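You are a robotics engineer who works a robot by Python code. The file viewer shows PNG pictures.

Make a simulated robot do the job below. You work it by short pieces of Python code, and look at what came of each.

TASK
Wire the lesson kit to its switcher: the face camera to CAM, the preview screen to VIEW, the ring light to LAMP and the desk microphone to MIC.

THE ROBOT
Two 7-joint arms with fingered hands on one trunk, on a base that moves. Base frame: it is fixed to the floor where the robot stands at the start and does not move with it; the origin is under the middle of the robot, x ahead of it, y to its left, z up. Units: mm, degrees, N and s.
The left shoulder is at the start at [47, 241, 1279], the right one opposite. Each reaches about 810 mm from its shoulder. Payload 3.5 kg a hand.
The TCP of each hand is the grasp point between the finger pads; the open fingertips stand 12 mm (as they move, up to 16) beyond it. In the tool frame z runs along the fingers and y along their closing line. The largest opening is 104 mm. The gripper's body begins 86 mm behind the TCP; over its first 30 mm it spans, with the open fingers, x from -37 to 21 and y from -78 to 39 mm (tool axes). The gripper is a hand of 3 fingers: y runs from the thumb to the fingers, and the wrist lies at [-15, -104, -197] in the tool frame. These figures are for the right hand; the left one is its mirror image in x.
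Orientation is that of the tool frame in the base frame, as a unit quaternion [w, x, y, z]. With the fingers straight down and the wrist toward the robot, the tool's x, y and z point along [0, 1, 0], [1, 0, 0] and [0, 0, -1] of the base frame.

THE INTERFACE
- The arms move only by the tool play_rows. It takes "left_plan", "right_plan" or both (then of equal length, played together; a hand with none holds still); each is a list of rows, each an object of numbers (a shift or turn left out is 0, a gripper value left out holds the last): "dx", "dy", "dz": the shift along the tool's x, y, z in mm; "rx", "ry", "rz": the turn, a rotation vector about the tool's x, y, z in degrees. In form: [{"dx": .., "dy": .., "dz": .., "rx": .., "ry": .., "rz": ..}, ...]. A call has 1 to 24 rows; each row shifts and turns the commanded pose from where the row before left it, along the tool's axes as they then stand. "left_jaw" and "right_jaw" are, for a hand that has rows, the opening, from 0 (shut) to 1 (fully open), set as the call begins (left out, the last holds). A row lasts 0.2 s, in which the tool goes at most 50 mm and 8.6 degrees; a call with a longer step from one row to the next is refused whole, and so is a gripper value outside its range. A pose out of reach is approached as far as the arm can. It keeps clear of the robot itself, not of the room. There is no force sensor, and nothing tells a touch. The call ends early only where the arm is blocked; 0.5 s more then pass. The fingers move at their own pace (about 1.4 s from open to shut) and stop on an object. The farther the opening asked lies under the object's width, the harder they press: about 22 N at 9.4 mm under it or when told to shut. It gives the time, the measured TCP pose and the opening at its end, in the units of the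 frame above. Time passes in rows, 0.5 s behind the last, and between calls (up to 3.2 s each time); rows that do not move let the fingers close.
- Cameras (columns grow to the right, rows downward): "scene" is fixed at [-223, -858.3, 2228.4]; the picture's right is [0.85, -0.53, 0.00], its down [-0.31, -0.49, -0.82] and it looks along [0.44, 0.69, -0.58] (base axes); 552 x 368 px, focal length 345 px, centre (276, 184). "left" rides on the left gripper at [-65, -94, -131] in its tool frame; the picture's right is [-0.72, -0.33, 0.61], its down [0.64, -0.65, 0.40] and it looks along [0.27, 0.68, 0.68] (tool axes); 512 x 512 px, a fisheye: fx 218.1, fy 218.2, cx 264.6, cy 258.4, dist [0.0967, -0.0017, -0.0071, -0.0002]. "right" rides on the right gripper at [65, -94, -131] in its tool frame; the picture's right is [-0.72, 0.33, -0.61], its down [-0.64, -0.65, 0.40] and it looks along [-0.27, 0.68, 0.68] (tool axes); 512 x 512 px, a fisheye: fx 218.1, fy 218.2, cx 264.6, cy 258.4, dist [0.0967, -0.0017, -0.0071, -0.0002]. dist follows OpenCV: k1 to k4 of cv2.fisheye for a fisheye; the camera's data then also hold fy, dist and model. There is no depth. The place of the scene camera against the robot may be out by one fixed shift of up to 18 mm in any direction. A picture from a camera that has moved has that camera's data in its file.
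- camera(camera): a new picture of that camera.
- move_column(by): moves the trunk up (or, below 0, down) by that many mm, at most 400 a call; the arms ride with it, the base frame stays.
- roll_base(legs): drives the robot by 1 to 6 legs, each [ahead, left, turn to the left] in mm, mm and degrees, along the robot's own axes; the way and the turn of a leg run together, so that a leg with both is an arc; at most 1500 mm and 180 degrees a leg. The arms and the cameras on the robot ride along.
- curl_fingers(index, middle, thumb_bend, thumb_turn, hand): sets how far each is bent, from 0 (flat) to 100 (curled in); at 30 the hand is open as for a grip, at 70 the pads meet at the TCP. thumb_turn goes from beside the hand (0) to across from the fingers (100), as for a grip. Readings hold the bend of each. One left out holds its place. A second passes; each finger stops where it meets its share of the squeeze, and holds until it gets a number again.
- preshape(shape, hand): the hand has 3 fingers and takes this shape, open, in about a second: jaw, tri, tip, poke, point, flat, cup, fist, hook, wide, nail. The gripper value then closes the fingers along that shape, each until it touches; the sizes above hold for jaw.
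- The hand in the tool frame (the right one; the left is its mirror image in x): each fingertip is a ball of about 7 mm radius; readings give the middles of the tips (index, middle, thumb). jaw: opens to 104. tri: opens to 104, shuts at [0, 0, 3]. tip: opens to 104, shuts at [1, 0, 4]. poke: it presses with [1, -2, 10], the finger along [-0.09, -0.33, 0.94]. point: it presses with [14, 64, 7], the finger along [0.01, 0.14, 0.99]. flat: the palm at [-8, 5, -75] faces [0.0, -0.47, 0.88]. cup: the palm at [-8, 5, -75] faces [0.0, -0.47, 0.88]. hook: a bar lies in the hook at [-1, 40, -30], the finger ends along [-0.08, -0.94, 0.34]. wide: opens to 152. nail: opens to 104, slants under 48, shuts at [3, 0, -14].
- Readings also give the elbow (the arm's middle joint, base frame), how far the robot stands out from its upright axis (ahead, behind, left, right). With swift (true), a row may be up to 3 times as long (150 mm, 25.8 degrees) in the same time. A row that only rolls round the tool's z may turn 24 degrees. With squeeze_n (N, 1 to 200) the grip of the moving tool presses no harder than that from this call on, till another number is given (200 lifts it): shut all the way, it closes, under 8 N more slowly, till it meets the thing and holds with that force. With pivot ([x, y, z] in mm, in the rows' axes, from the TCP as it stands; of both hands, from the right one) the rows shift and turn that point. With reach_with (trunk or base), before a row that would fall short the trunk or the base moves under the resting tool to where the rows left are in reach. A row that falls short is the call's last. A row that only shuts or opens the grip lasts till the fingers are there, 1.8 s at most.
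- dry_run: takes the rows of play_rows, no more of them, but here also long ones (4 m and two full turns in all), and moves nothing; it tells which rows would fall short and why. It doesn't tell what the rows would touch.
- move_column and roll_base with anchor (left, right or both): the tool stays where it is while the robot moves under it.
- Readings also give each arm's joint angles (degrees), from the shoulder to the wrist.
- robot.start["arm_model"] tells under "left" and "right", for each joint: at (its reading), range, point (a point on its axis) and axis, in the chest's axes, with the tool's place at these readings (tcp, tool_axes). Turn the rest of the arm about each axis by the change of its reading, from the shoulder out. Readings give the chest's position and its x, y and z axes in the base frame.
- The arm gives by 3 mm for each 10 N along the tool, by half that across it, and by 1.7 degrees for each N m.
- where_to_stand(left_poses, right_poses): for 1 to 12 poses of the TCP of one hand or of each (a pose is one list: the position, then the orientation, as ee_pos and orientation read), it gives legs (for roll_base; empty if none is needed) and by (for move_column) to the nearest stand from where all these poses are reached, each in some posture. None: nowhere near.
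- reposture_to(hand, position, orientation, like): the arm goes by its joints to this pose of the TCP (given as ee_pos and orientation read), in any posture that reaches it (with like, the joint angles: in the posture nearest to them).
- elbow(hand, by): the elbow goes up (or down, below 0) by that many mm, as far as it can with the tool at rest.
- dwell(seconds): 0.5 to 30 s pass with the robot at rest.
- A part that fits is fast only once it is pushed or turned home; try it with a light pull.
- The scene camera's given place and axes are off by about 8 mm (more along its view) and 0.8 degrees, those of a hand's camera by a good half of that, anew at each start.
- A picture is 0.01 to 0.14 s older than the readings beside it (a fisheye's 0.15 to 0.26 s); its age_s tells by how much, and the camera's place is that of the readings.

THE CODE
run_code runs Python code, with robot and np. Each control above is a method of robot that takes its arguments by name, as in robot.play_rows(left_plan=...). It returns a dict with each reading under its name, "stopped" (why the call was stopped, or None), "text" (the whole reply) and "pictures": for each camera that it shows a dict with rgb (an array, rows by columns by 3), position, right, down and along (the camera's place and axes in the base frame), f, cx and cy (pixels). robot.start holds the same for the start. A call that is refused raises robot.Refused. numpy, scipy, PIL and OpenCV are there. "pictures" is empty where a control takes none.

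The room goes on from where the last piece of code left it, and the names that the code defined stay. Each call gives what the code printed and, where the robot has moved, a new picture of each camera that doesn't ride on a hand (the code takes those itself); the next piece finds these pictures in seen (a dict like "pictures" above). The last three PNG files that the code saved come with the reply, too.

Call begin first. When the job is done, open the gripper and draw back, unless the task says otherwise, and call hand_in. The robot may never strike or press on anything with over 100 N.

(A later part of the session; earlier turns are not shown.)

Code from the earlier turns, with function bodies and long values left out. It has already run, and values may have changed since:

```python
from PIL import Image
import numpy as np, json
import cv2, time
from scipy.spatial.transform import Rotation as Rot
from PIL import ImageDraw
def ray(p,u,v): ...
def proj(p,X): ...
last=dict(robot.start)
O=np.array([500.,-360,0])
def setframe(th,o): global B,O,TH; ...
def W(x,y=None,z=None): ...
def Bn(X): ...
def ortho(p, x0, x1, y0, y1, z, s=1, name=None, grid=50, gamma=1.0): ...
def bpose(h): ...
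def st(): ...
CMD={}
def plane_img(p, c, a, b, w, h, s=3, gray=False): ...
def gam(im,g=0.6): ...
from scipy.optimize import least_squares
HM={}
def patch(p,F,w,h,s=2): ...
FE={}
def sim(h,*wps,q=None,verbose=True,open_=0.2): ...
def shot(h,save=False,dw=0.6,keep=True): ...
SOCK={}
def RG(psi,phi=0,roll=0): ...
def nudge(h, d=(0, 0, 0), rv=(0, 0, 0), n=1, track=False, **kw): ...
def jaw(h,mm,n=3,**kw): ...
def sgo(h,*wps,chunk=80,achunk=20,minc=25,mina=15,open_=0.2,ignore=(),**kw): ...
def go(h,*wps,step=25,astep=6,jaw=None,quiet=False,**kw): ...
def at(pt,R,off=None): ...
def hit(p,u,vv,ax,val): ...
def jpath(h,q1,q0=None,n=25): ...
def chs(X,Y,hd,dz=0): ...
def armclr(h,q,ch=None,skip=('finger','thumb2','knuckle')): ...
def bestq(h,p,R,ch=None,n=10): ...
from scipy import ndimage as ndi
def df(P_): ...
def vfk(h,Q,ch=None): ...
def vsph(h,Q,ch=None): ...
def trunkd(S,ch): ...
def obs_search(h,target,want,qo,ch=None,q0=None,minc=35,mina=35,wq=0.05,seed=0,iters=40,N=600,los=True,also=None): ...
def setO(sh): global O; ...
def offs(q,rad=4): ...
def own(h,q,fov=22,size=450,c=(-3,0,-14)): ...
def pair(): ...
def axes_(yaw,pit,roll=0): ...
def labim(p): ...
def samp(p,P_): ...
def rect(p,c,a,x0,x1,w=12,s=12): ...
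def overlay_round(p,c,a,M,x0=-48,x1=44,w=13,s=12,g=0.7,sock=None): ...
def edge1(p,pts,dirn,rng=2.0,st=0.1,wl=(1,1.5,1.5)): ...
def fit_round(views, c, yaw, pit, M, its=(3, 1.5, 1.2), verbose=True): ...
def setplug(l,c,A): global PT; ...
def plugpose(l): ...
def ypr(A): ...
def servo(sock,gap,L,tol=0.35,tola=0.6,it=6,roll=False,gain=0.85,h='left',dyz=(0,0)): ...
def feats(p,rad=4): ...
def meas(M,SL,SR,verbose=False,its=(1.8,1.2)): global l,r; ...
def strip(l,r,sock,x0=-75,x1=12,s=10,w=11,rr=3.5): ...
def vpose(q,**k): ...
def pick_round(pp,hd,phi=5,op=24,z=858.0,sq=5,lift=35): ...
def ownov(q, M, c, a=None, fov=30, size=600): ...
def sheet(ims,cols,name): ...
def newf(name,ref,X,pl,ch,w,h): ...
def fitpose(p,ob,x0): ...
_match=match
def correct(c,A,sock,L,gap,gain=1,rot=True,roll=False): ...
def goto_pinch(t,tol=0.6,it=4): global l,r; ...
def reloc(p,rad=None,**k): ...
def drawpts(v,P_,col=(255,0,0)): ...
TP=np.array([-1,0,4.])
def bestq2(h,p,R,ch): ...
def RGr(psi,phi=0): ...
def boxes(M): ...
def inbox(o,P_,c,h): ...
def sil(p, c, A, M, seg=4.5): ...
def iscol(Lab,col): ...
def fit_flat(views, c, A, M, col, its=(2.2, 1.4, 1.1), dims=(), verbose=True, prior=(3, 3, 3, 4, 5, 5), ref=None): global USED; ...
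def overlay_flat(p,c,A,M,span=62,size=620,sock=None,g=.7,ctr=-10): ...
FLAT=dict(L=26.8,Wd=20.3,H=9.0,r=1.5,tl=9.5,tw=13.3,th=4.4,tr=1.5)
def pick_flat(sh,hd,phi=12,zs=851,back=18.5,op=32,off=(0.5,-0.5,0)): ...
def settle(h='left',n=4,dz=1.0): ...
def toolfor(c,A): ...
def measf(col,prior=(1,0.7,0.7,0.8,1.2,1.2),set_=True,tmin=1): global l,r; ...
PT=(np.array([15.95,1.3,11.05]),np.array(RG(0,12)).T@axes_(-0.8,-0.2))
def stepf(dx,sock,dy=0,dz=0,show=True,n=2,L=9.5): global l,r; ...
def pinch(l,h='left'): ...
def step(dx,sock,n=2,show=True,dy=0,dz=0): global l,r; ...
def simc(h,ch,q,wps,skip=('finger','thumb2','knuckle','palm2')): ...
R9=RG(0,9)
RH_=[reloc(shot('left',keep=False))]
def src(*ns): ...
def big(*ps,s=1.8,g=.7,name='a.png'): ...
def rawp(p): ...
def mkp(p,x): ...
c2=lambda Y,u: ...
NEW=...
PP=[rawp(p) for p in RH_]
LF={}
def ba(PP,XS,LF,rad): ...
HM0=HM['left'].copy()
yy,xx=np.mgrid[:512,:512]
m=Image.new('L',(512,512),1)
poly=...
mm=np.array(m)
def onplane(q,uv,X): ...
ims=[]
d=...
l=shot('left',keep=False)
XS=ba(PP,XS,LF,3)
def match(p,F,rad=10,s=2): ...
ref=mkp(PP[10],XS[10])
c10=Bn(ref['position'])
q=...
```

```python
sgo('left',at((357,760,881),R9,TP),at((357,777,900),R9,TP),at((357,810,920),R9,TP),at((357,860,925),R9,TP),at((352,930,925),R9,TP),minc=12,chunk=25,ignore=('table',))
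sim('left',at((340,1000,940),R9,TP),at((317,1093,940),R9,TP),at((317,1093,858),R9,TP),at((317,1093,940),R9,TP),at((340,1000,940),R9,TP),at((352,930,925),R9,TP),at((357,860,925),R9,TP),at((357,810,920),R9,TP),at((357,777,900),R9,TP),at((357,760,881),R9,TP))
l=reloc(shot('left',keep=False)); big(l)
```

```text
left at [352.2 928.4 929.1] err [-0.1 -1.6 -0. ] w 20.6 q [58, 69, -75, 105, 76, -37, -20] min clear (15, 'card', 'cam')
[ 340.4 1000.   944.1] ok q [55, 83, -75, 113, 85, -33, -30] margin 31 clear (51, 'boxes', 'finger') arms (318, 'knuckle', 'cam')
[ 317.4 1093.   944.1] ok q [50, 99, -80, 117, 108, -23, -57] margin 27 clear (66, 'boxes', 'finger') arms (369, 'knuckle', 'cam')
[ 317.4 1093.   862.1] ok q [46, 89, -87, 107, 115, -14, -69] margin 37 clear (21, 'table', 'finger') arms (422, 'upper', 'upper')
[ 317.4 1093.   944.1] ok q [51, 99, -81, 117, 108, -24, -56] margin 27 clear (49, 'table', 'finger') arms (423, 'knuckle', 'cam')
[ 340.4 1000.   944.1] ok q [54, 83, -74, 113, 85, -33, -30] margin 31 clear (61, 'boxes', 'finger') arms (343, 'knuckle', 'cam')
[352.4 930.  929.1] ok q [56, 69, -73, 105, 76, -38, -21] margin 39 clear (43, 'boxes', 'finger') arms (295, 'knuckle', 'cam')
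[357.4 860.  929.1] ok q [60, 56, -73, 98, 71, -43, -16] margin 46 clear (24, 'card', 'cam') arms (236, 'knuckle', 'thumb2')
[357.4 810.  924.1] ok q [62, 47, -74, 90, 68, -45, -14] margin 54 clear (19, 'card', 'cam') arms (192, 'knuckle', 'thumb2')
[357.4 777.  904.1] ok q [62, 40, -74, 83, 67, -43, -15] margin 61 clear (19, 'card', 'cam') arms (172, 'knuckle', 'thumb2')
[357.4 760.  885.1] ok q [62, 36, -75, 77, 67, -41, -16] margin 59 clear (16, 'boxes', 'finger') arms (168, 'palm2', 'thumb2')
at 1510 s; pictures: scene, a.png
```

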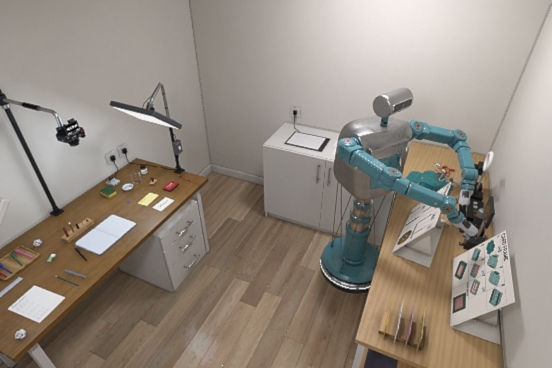

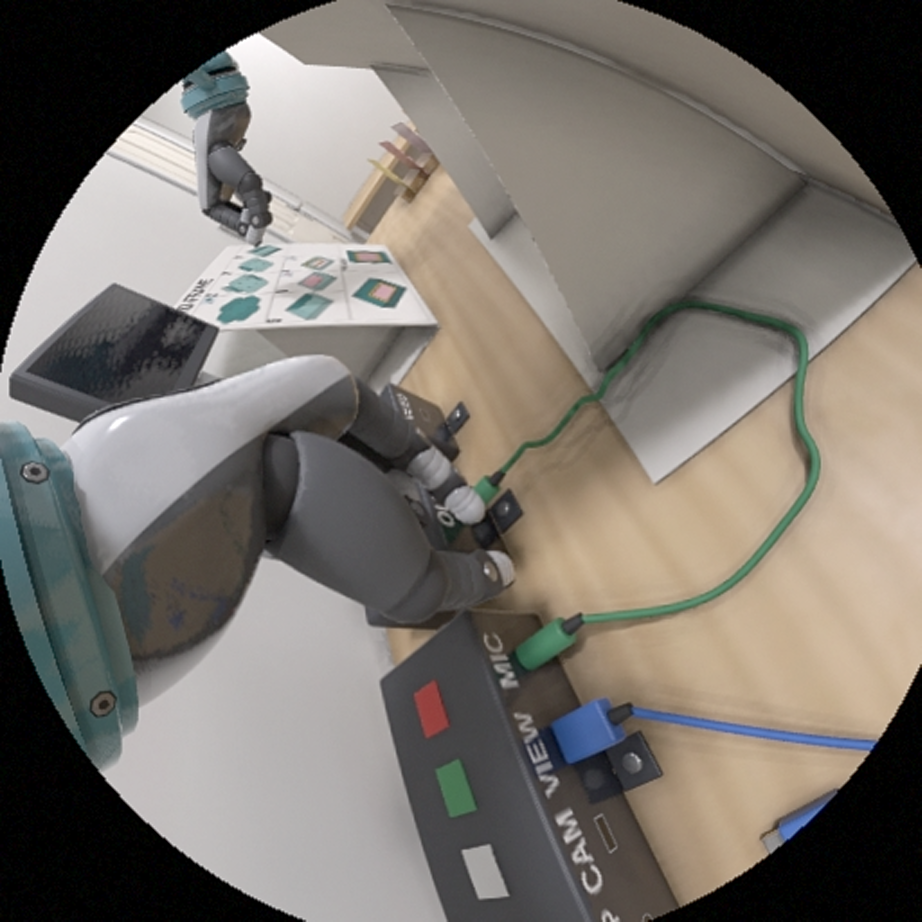

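```python
HM['left']=HM0
V=[]
sgo('left',at((340,1000,940),R9,TP),minc=20,chunk=40,ignore=('table',)); V.append(reloc(shot('left',keep=False)))
sgo('left',at((335,1040,915),R9,TP),minc=20,chunk=30,ignore=('table',)); V.append(reloc(shot('left',keep=False)))
sgo('left',at((320,1070,905),R9,TP),minc=20,chunk=30,ignore=('table',)); V.append(reloc(shot('left',keep=False)))
print([v['nf'] for v in V])
sheet([np.array(ortho(p,240,400,1000,1200,856,s=3,grid=20,gamma=.7)) for p in V],3,'a.png'); big(V[2],name='b.png')
```

```text
left at [338.6 997.4 943.8] err [-1.8 -2.6 -0.3] w 20.6 q [54, 82, -75, 113, 84, -32, -28] min clear (50, 'boxes', 'finger')
left at [ 334.6 1037.5  917.8] err [-0.8 -2.5 -1.3] w 20.6 q [49, 87, -77, 112, 92, -25, -40] min clear (49, 'boxes', 'finger')
left at [ 319.5 1066.6  908.5] err [-0.8 -3.4 -0.6] w 20.6 q [46, 91, -79, 114, 97, -20, -47] min clear (53, 'boxes', 'finger')
[7, 5, 5]
at 1516 s; pictures: scene, a.png, b.png
```

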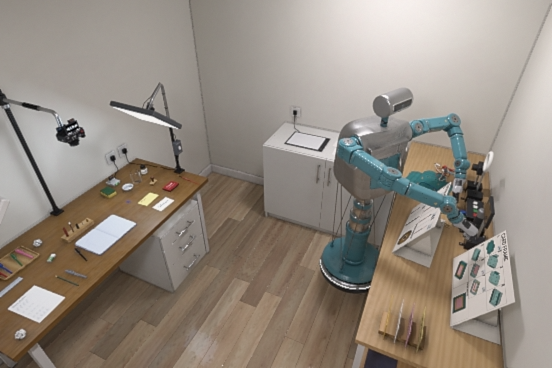

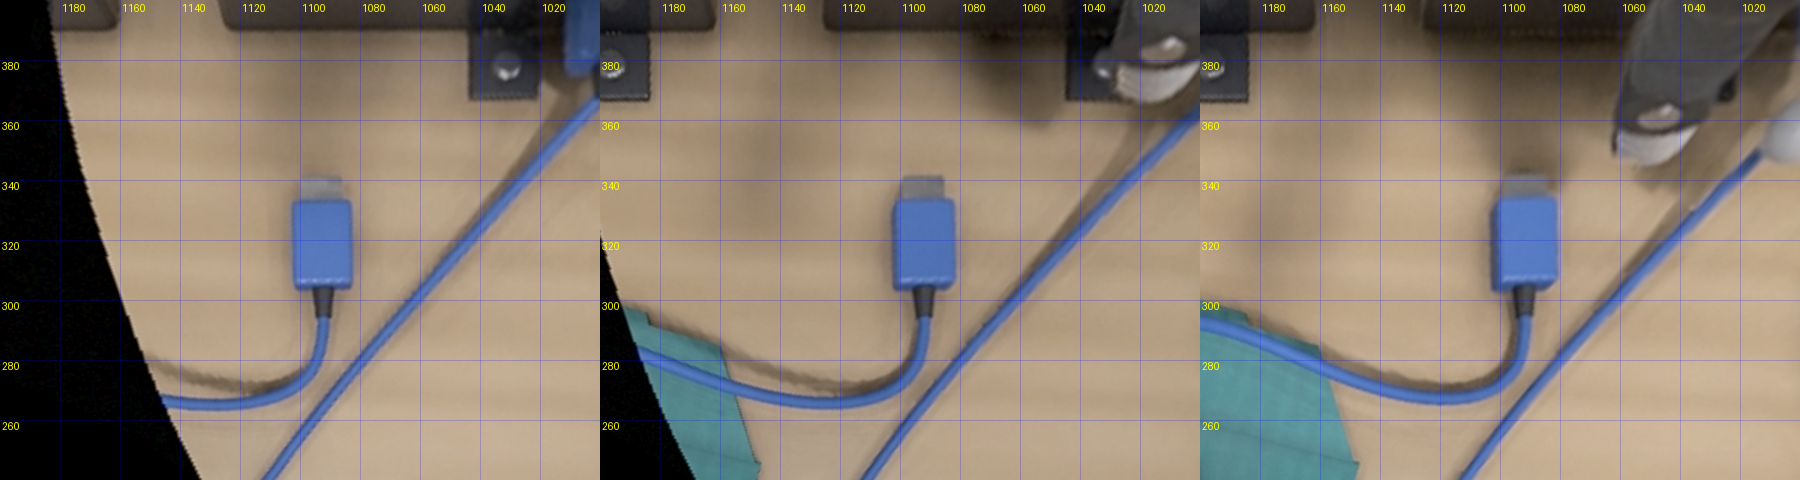

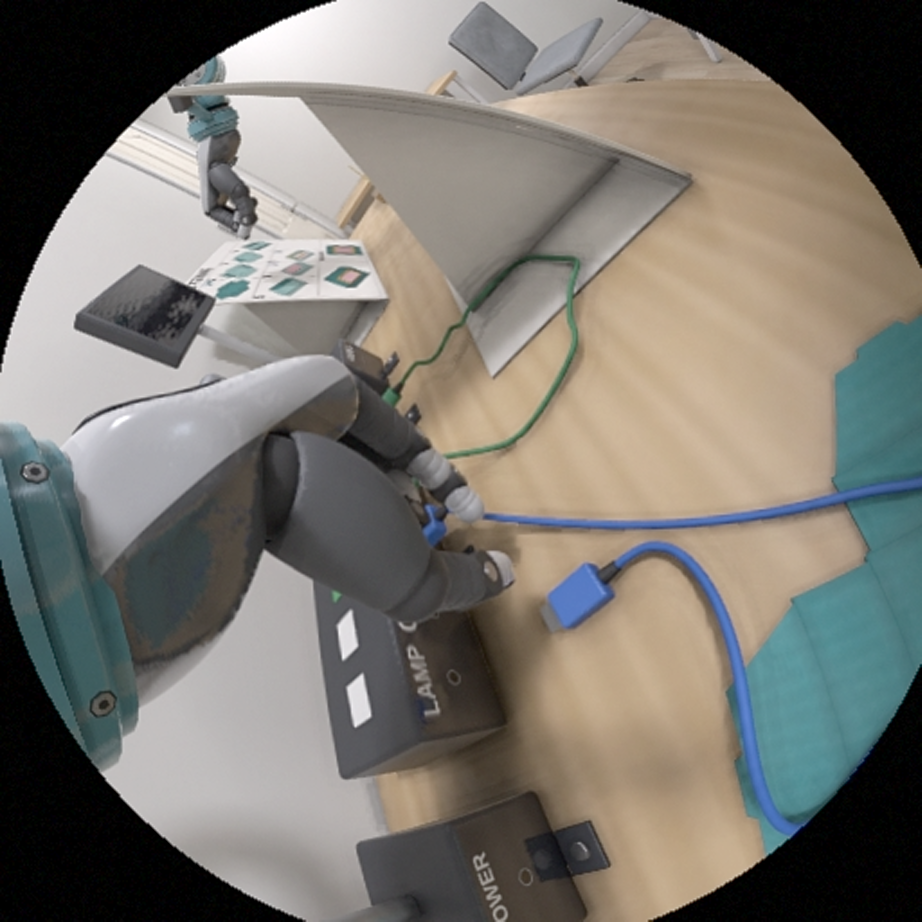

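```python
cB,AB,_=fit_flat([(v,1) for v in V],(332,1092.5,855.6),axes_(1.5,0),FLAT,'blue',prior=(3,3,0.5,1,1,5))
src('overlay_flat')
sheet([overlay_flat(v,cB,AB,FLAT) for v in V],1,'a.png')
```

```text
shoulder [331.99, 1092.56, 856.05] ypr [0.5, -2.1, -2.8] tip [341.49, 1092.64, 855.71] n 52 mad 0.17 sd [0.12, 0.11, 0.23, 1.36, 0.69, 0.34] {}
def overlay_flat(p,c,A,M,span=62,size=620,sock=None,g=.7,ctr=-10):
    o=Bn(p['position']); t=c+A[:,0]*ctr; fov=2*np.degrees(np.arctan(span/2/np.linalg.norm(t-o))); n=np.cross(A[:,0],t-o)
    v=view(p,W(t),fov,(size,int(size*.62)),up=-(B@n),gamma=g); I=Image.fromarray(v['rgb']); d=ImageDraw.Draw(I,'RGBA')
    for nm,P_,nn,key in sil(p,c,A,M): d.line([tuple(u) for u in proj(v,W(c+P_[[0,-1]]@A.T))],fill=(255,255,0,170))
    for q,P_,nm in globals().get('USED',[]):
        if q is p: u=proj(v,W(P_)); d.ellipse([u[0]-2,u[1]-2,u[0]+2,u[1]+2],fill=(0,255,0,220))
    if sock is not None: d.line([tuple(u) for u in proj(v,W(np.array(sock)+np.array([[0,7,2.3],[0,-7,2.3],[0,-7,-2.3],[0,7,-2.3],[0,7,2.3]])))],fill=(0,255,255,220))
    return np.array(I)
at 1516 s; pictures: a.png
```

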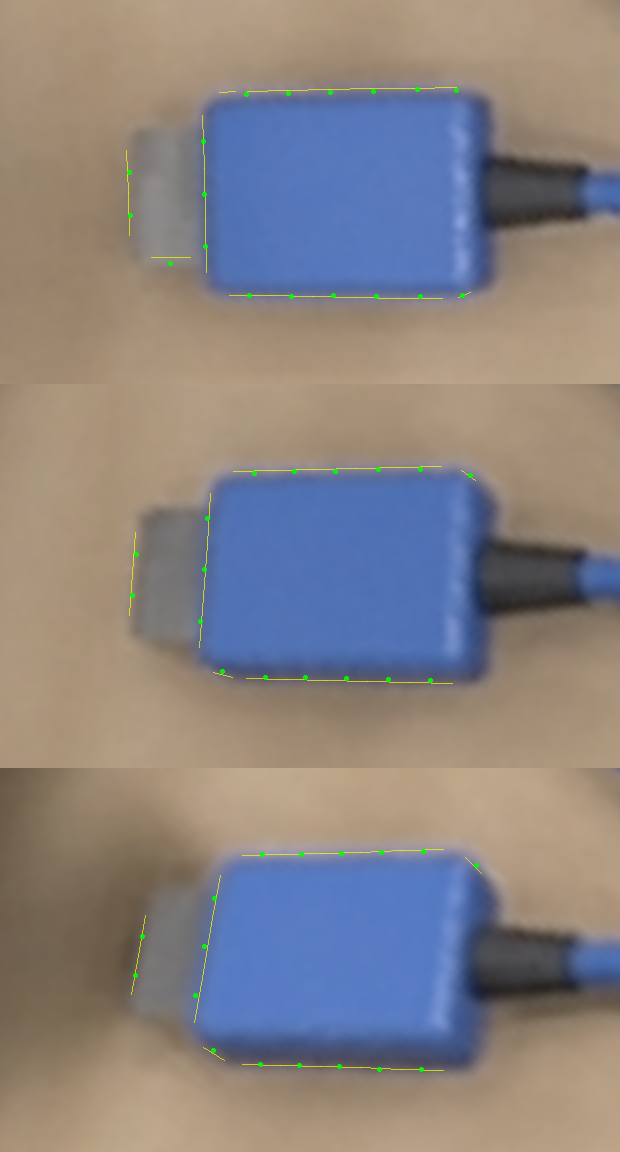

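```python
cB,AB,_=fit_flat([(v,1) for v in V],(332,1092.5,855.6),axes_(0.8,0),FLAT,'blue',prior=(3,3,0.2,0.1,0.1,5))
q,pp,Rk=pick_flat(cB,ypr(AB)[0],phi=9,op=28)
q=settle()
sheet([own('left',q,fov=30,size=600,c=(-1,0,4)),overlay_flat(q,cB,AB,FLAT)],2,'a.png'); st()
```

```text
shoulder [331.85, 1092.61, 856.46] ypr [0.6, -0.1, -0.0] tip [341.35, 1092.71, 856.45] n 54 mad 0.20 sd [0.1, 0.08, 0.18, 0.1, 0.11, 0.28] {}
left at [ 312.3 1089.8  889.5] err [-0.9 -3.1 -2.4] w 28.1 q [44, 92, -82, 112, 106, -15, -58] min clear (62, 'boxes', 'finger')
hover [ -1.5   1.6 -10. ] 4
down [ 311.3 1091.5  859.2] [-1.6 -2.9  0.4] [[0.0, 19.6, 3.9], [8.8, -4.1, -47.5], [0.1, -22.1, 3.4]]
859.1 [-1.4, 16.5, 3.9]; 859.11 [0.7, 22.4, 4.0]; left [ 310.4 1091.1  863. ] x [0.987, 0.009, 0.158] y [0.009, -1.0, 0.003] z [0.158, -0.001, -0.987] w 29.4 
   q [41.3, 89.2, -83.9, 108.8, 110.7, -12.1, -64.6] elb [ 187.  1364.3 1256.9]
right [ 349.3  575.5 1036.4] x [0.347, 0.906, 0.243] y [0.929, -0.367, 0.04] z [0.126, 0.212, -0.969] w 0.0 
   q [91.7, -0.2, -102.8, 35.9, 96.2, -39.2, 25.6] elb [ -51.2  591.4 1258.3]
base (array([-195.7,  974.5]), np.float64(-37.699999999999996)) chest [-178.6  958.9 1281.6] t 1523.5
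at 1523 s; pictures: scene, a.png
```

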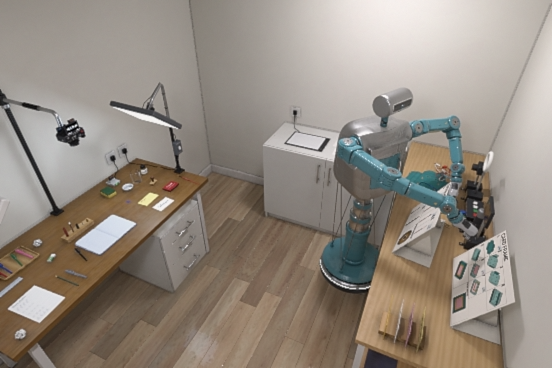

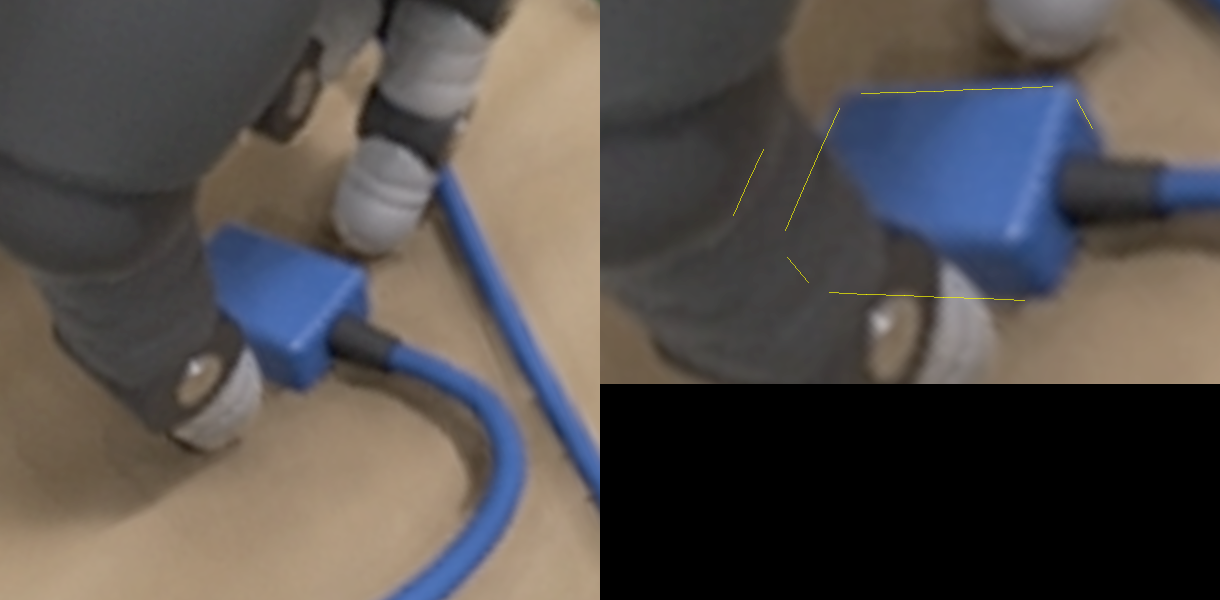

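```python
nudge('left',(0,0,3.5),n=2,track=True); nudge('left',(2.8,0.8,0),n=2,track=True); nudge('left',(0,0,-2),n=2,track=True)
q=reloc(shot('left',keep=False)); print(pinch(q),q['nf'],q['shift'])
q0=q
jaw('left',0,6,squeeze_n=15); q=reloc(shot('left',keep=False)); print(pinch(q),last['left_width'],last['left_fingertips'])
sheet([own('left',q0,fov=30,size=600,c=(-1,0,4)),own('left',q,fov=30,size=600,c=(-1,0,4)),overlay_flat(q0,cB,AB,FLAT),overlay_flat(q,cB,AB,FLAT)],2,'a.png')
```

```text
[ 314.8 1094.   859.8] 2 [ 0.9 -1.7 -0.6 -0.1  0.   0. ]
[ 315.5 1094.7  860.2] 14.3 [[-1.7, 12.7, 4.5], [8.2, -3.8, -57.4], [0.2, -16.1, 3.0]]
at 1529 s; pictures: scene, a.png
```

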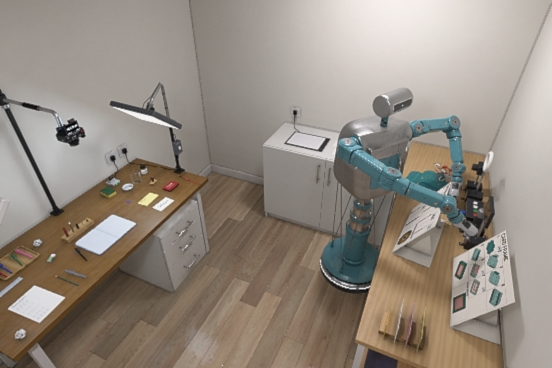

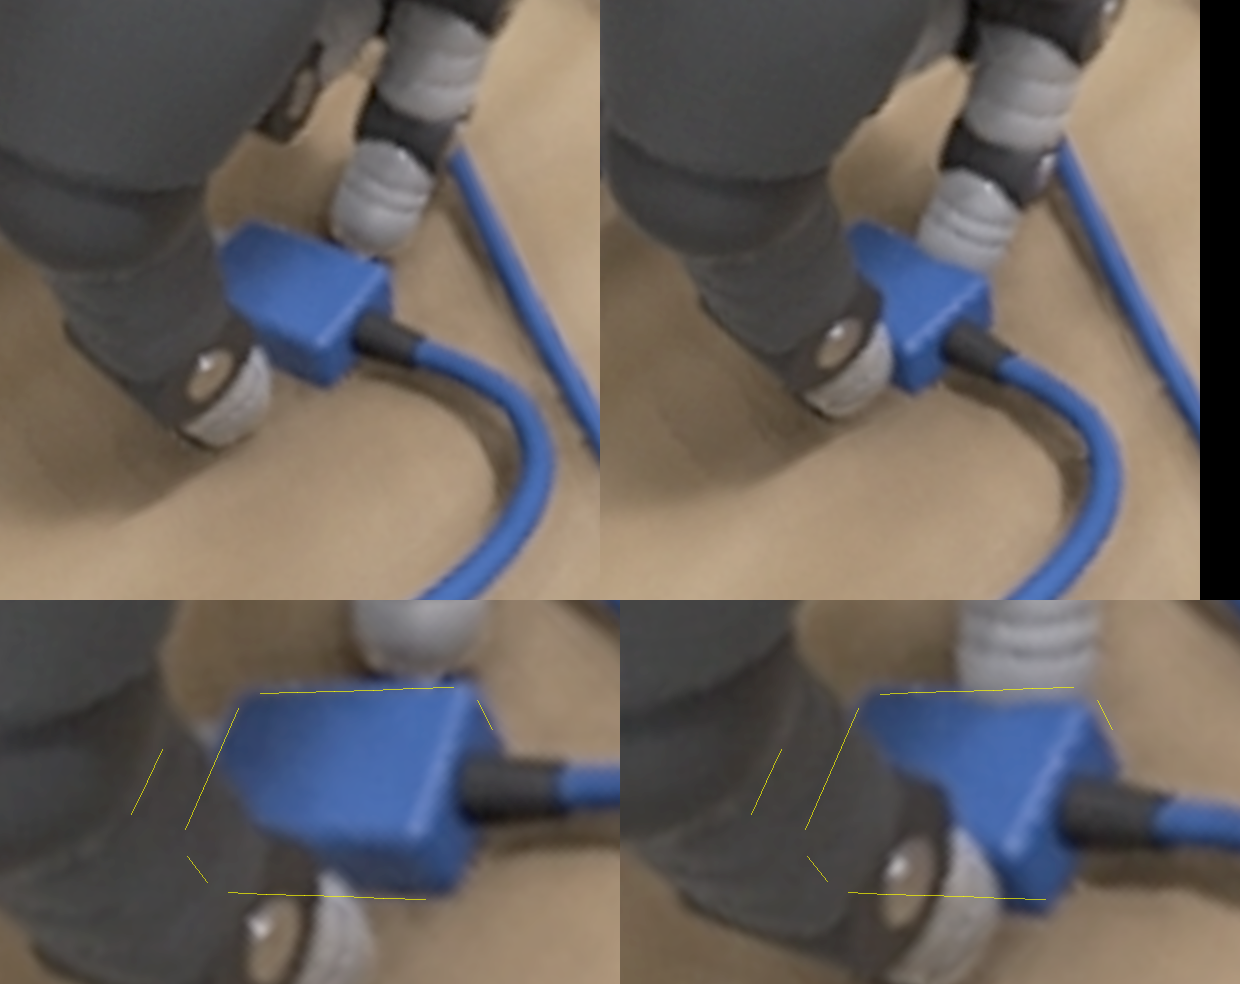

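```python
Pk=CMD['left']; pk_pinch=pinch(q)
jaw('left',27,5,squeeze_n=15)
go('left',(Pk[0]+(0,0,12),Pk[1]),step=4,quiet=True)
V=[]
for d in ((0,-25,30),(15,-50,35),(20,-75,50)):
    go('left',(Pk[0]+d,Pk[1]),step=15,quiet=True); V.append(reloc(shot('left',keep=False)))
print([v['nf'] for v in V])
cB2,AB2,_=fit_flat([(v,1) for v in V],cB,axes_(-4,0),FLAT,'blue',its=(3,2,1.4,1.1),prior=(3,3,0.2,0.1,0.1,5))
sheet([overlay_flat(v,cB2,AB2,FLAT) for v in V],3,'a.png')
```

```text
[4, 5, 7]
shoulder [331.7, 1090.2, 856.41] ypr [-7.3, -0.0, -0.0] tip [341.12, 1089.0, 856.4] n 50 mad 0.17 sd [0.12, 0.1, 0.15, 0.1, 0.11, 0.33] {}
at 1536 s; pictures: scene, a.png
```

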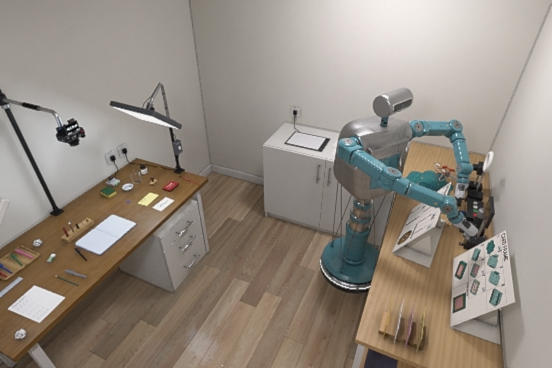

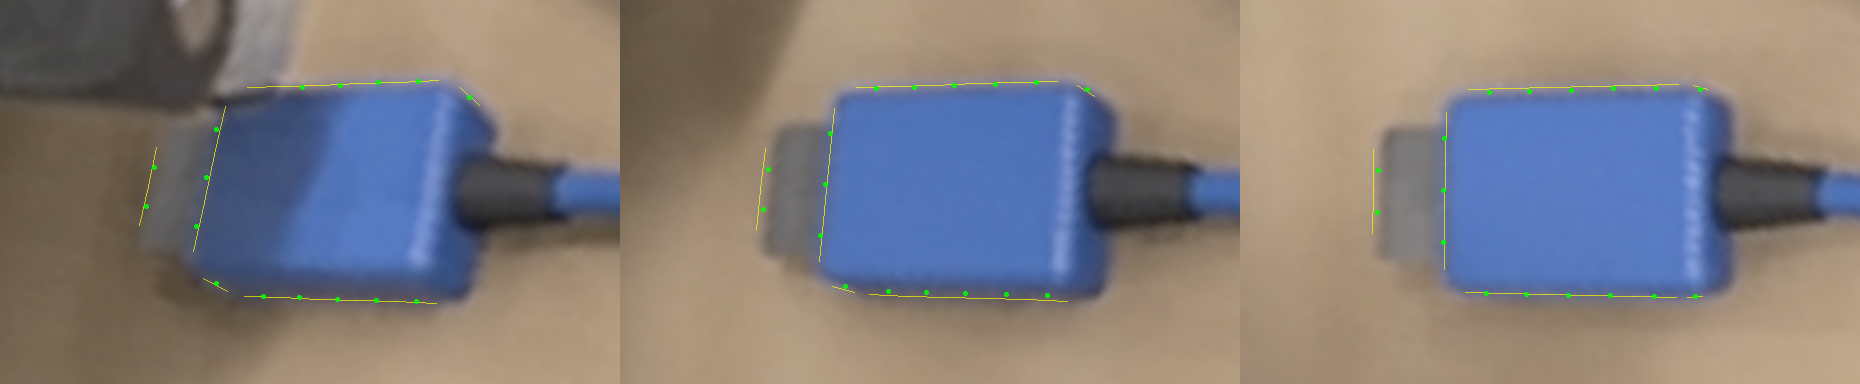

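```python
def land_flat(c,hd,phi=9,op=28,back=18.0,zb=859.0,press=2.0):
    global l
    Rk=RG(hd,phi); pp=np.r_[c[:2],zb]-axes_(hd,0)[:,0]*back
    if abs(last['left_width']-op)>2.5: jaw('left',op,3,squeeze_n=15)
    sgo('left',at(pp+(0,0,22),Rk,TP),minc=12,ignore=('table',)); go('left',at(pp+(0,0,8),Rk,TP),step=6,quiet=True)
    l=reloc(shot('left',keep=False)); goto_pinch(pp+(0,0,3),tol=0.5)
    zs=[pinch(l)[2]]
    for k in range(8):
        nudge('left',(0,0,-1.2),track=True); l=reloc(shot('left',keep=False,dw=0.5)); zs.append(pinch(l)[2])
        if k>=2 and zs[-3]-zs[-1]<0.6 and zs[-1]<zb+0.8: break
    print('z',np.round(zs,2),'pinch err',np.round(pinch(l)-pp,2),l['nf']); return l,pp
q0,pp=land_flat(cB2,ypr(AB2)[0])
sheet([own('left',q0,fov=30,size=600,c=(-1,0,4)),overlay_flat(q0,cB2,AB2,FLAT)],2,'a.png')
```

```text
left at [ 312.5 1090.3  885.1] err [-1.7 -2.1 -0. ] w 27.0 q [41, 91, -79, 109, 121, -20, -79] min clear (66, 'boxes', 'finger')
pinch err [0.  0.2 0.5] 4
z [862.5 861.5 860.1 859.9 860.1 860.  859.9 859.8 860. ] pinch err [-0.3  0.4  1.1] 3
at 1548 s; pictures: scene, a.png
```

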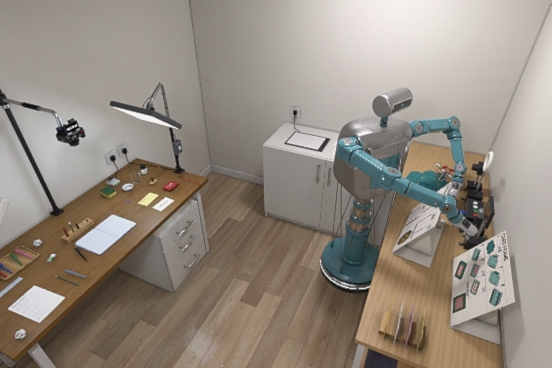

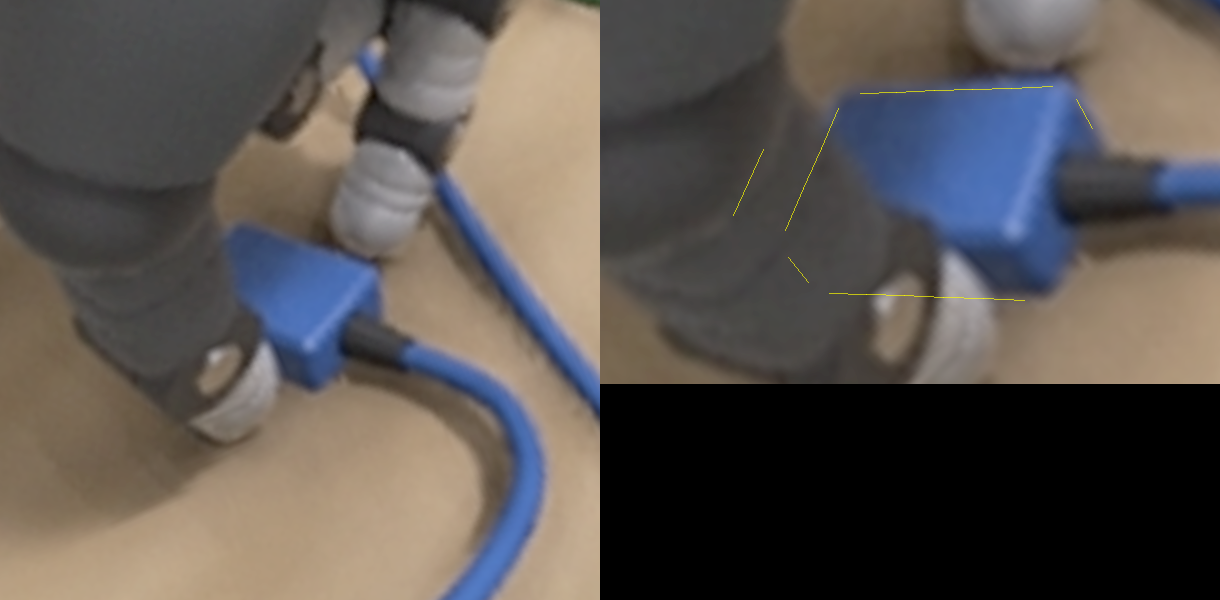

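```python
nudge('left',(0,0,5.5),n=3,track=True); q0=reloc(shot('left',keep=False)); print(pinch(q0),bpose('left')[0]-CMD['left'][0])
jaw('left',0,6,squeeze_n=15); q=reloc(shot('left',keep=False)); print(pinch(q),last['left_width'],last['left_fingertips'])
sheet([own('left',q0,fov=30,size=600,c=(-1,0,4)),own('left',q,fov=30,size=600,c=(-1,0,4)),overlay_flat(q0,cB2,AB2,FLAT),overlay_flat(q,cB2,AB2,FLAT)],2,'a.png')
```

```text
[ 313.6 1092.4  860. ] [-1.4 -2.5  1.1]
[ 313.4 1091.6  860.1] 14.6 [[-0.3, 14.7, 3.7], [9.6, -2.9, -57.6], [0.1, -13.5, 3.2]]
at 1552 s; pictures: scene, a.png
```

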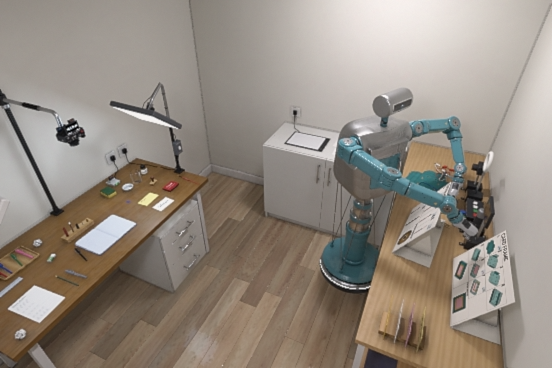

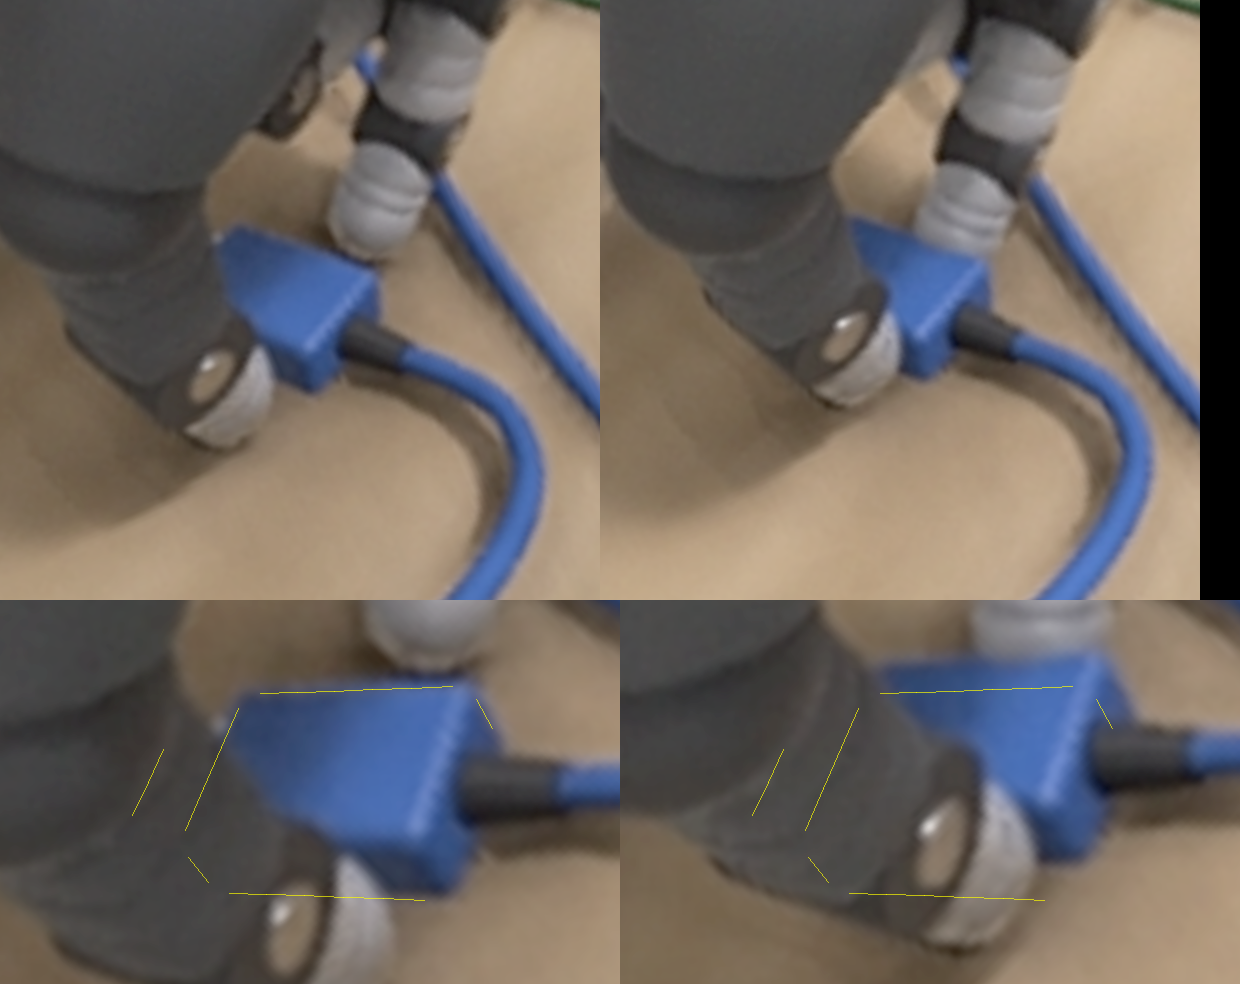

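```python
def flat_diff(p0,c0,A0,p1,c1,A1,M=FLAT,free=(0,1,5),prior=(5,5,5,8,8,8),show=True):
    # photometric alignment of the plug's rear part between two left pictures: returns the pose in p1
    pts=[]
    for x in np.arange(-26,-19,0.5):
        for y in np.arange(-11.5,4,0.5): pts.append((x,y,4.5))
    for y in np.arange(-11,8,0.5):
        for z in np.arange(-4.5,4.6,0.5): pts.append((-26.8,y,z))
    for x in np.arange(-41,-27,0.5):
        for t in np.arange(-3.2,3.3,0.5): pts.append((x,t*0.8,-t*0.55+0.5))
    for x in np.arange(-19,-3,0.5):
        for y in np.arange(-11,-7,0.5):
            if not -24<x<-10 : pts.append((x,y,4.5))
    pts=np.array(pts)
    def sm(p,c,A):
        if 'bl' not in p: p['bl']=[ndi.spline_filter(labim(p)[...,k].astype(float),3) for k in range(3)]
        m=proj(p,(c+pts@A.T)@B.T+O); return np.stack([ndi.map_coordinates(p['bl'][k],[m[:,1],m[:,0]],order=3,prefilter=False) for k in range(3)],1)
    T=sm(p0,c0,A0); piv=np.array([-22,0,0.])
    def ps(v):
        x=np.zeros(6); x[list(free)]=v; D=Rot.from_rotvec(np.radians(x[3:])).as_matrix(); A=D@A1; return c1+A1@piv+x[:3]-A@piv,A
    def res(v):
        S=sm(p1,*ps(v)); e=(S-T); e=e-np.median(e,0); return np.r_[e.ravel()/30,v/np.array(prior)[list(free)]]
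    s=least_squares(res,np.zeros(len(free)),loss='soft_l1',f_scale=0.2,diff_step=None,x_scale=1.0); c,A=ps(s.x)
    print('diff',np.round(s.x,2),'rms',round(np.sqrt(np.mean(res(s.x)**2))*30,1),'was',round(np.sqrt(np.mean(res(0*s.x)**2))*30,1),'->',np.round(c,2),np.round(ypr(A),1)); return c,A
cB2[2]=856.8
cG,AG=flat_diff(q0,cB2,AB2,q,cB2+(-0.5,-3,0),AB2)
cG6,AG6=flat_diff(q0,cB2,AB2,q,cG,AG,free=(0,1,2,3,4,5),prior=(5,5,1,3,3,8))
setplug(q,cG,AG); print(PT[0],ypr(RG(0,9)@PT[1])); PT_pick=PT; QG=q
sheet([overlay_flat(q0,cB2,AB2,FLAT),overlay_flat(q,cG,AG,FLAT)],2,'a.png')
for k in range(3): nudge('left',(0,0,6),n=2,track=True)
go('left',(CMD['left'][0]+(8,-25,20),CMD['left'][1]),step=8); l=reloc(shot('left',keep=False))
sheet([own('left',q,fov=30,size=600,c=(-1,0,4)),own('left',l,fov=30,size=600,c=(-1,0,4))],2,'b.png'); print(last['left_width'])
```

```text
diff [-0.2 -0.7 -0.1] rms 3.3 was 4.1 -> [ 331.  1086.5  856.8] [-7.4 -0.  -0. ]
diff [ 0.1 -0.2 -0.2  1.2  0.  -0.2] rms 3.2 was 3.3 -> [ 331.1 1086.2  856.5] [-7.6 -0.2  1.2]
[16.8  2.1  9.5] [-0.2 -0.   0.2]
left at [ 320.8 1067.2  898.5] err [-0.1 -2.4 -0.2] [ 0.1 -0.   0.3] w 14.2
14.2
at 1556 s; pictures: scene, a.png, b.png
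```

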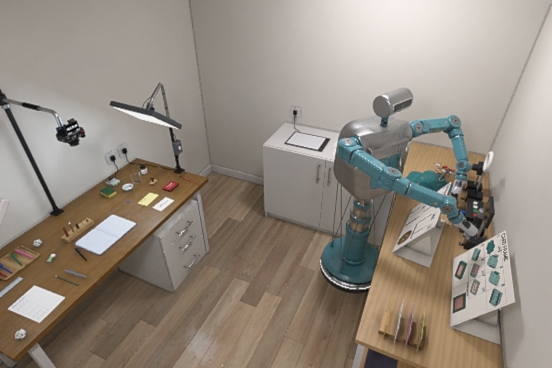

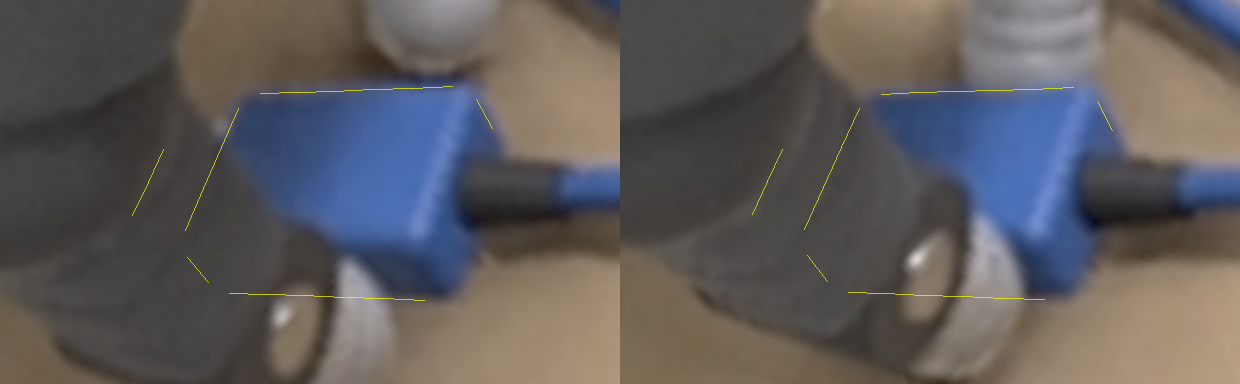

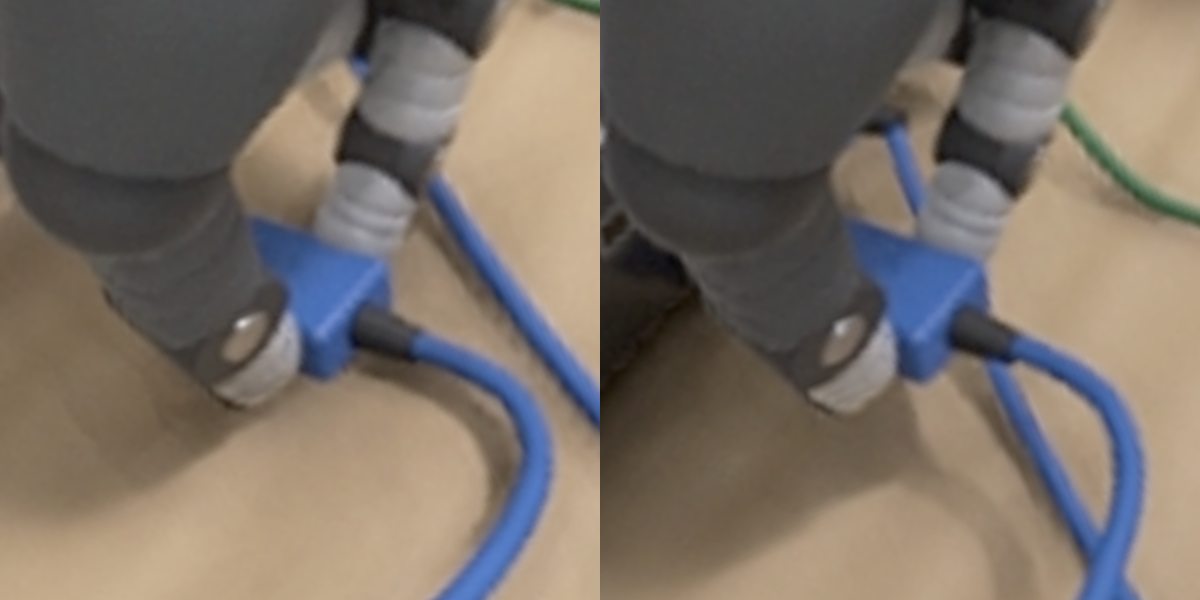

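```python
c,A,v=plugpose(l); cL,AL=flat_diff(QG,cG,AG,l,c,A,free=(0,1,3,4,5),prior=(1,2,1,2,3,3))
tw=toolfor((350,1040,925),np.eye(3)); qL=sim('left',tw)
for seed,want in enumerate([(320,880,1100),(330,900,1130),(280,920,1150)]):
    obs_search('right',(355,1040,925),want,qL,minc=30,mina=30,seed=seed,wq=0.03)
```

```text
diff [ 0.2  0.6 -0.7 -0.5  1.2] rms 3.2 was 4.4 -> [ 338.6 1064.   892.5] [-6.1  0.6 -0.3]
[ 331.9 1042.   931.7] ok q [46, 89, -73, 114, 93, -26, -40] margin 30 clear (58, 'boxes', 'finger') arms (384, 'knuckle', 'cam')
[87, -11, -93, 55, 71, -39, 38] {'cam': array([ 247.,  848., 1171.]), 'dist': 330, 'clear': 30, 'arms': 169, 'margin': 12, 'off': 48, 'mask': 68, 'J': 109} tcp [ 358.  823. 1047.] z [0.13, 0.25, -0.96]
[82, -11, -92, 67, -29, 45, -48] {'cam': array([ 281.,  864., 1166.]), 'dist': 307, 'clear': 30, 'arms': 76, 'margin': 12, 'off': 48, 'mask': 80, 'J': 81} tcp [ 244. 1028. 1157.] z [0.38, 0.88, 0.28]
[85, -11, -91, 64, 49, -39, 65] {'cam': array([ 242.,  888., 1183.]), 'dist': 320, 'clear': 30, 'arms': 146, 'margin': 12, 'off': 48, 'mask': 77, 'J': 64} tcp [ 364.  861. 1070.] z [0.28, 0.31, -0.91]
at 1556 s; pictures: none, as the robot has not moved
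```

```python
def track(l,verbose=True,free=(0,1,3,4,5),prior=(1,2,1,2,3,3)):
    global PT
    P,R=vpose(l); c=P+R@PT_pick[0]; A=R@PT_pick[1]
    cc,AA,_=plugpose(l)
    c1,A1=flat_diff(QG,cG,AG,l,cc,AA,free=free,prior=prior); setplug(l,c1,A1)
    print('   tip vs pick',np.round(c1+A1[:,0]*9.5-c-A[:,0]*9.5,2),'rot',np.round(np.degrees(Rot.from_matrix(A1@A.T).as_rotvec()),1),last['left_width']); return c1,A1
ims=[]
for c in ((350,1040,925),(358,985,928),(368,930,925)):
    sgo('left',toolfor(c,np.eye(3)),minc=20,chunk=30,ignore=('table',),step=10); l=reloc(shot('left',keep=False)); track(l); ims.append(cv2.resize(gam(l['rgb'],.7),None,fx=1.2,fy=1.2))
sheet(ims,3,'a.png')
```

```text
left at [ 331.7 1037.8  930.7] err [-0.3 -4.2 -1. ] w 14.2 q [46, 89, -72, 115, 90, -26, -37] min clear (55, 'boxes', 'finger')
diff [ 0.1  0.4 -0.1 -1.   0.4] rms 3.0 was 3.3 -> [ 350.7 1036.8  926.3] [ 0.5  1.2 -0.1]
   tip vs pick [0.1 0.6 0.6] rot [-0.1 -1.   0.4] 14.2
left at [339.6 984.  934.3] err [-0.4 -2.7 -0.4] w 13.1 q [49, 79, -69, 111, 83, -34, -28] min clear (54, 'boxes', 'finger')
diff [-0.  -0.4  0.7 -1.   1.2] rms 3.8 was 4.6 -> [358.4 981.9 928.5] [1.2 1.1 0.7]
   tip vs pick [0.1 0.8 1.1] rot [ 0.7 -2.   1.6] 13.1
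left at [348.7 928.1 929.7] err [-1.4 -4.  -1.9] w 13.1 q [53, 68, -68, 104, 80, -39, -26] min clear (44, 'boxes', 'finger')
diff [-0.  -0.2 -0.1  0.1 -0.9] rms 4.2 was 4.3 -> [369.2 926.4 924.3] [-0.7  0.1  0.2]
   tip vs pick [0.1 0.1 1.1] rot [ 0.5 -1.9  0.7] 13.1
at 1564 s; pictures: scene, a.png
```

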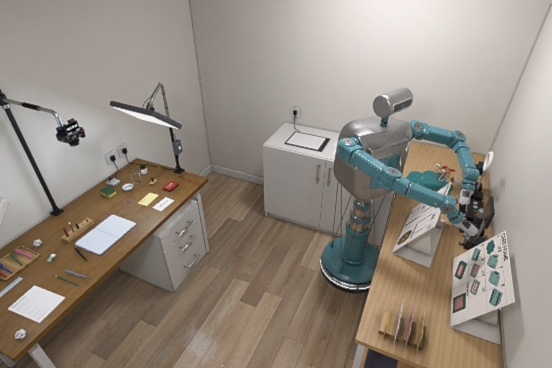

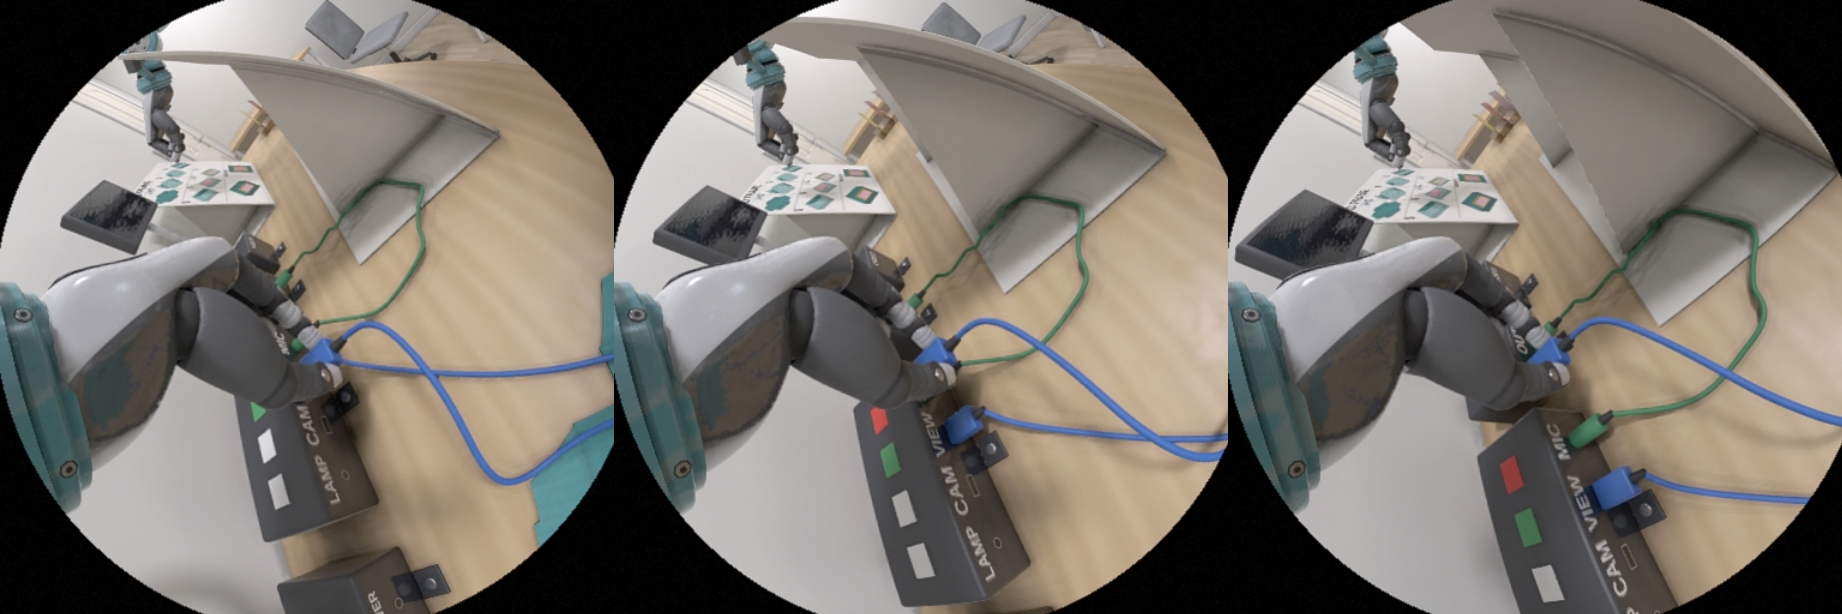

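```python
o0=own('left',l,fov=24,size=450,c=(-1,0,4))
ims=[]
for p_ in ((357,862,925),(357,812,920),(357,778,900),(357,760,882)):
    sgo('left',at(p_,R9,TP),minc=12,chunk=25,ignore=('table',),step=10); l=reloc(shot('left',keep=False)); print(l['nf'],last['left_width']); ims.append(cv2.resize(gam(l['rgb'],.7),None,fx=1.2,fy=1.2))
track(l)
sheet(ims[:3],3,'a.png'); big(l,name='b.png'); sheet([own('left',QG,fov=24,size=450,c=(-1,0,4)),o0,own('left',l,fov=24,size=450,c=(-1,0,4))],3,'c.png')
```

```text
left at [357.2 861.  928. ] err [-0.1 -1.  -1.1] w 12.8 q [56, 56, -68, 98, 70, -44, -16] min clear (25, 'card', 'cam')
2 12.8
left at [355.2 808.2 923.2] err [-2.1 -3.8 -0.9] w 12.8 q [60, 46, -71, 90, 67, -46, -14] min clear (20, 'card', 'cam')
4 12.8
left at [356.  775.9 903. ] err [-1.4 -2.1 -1.1] w 14.3 q [60, 40, -71, 82, 65, -44, -15] min clear (16, 'card', 'cam')
6 14.4
left at [354.8 758.3 886.2] err [-2.5 -1.7  0.1] w 13.5 q [59, 35, -72, 77, 65, -43, -17] min clear (14, 'card', 'cam')
7 13.5
diff [-0.2  1.2  0.6  0.1  0.3] rms 3.5 was 5.4 -> [375.1 756.4 881.2] [0.8 1.6 1.1]
   tip vs pick [-0.2  1.4  1. ] rot [ 1.2 -1.8  0.9] 13.5
at 1576 s; pictures: scene, a.png, b.png, c.png
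```

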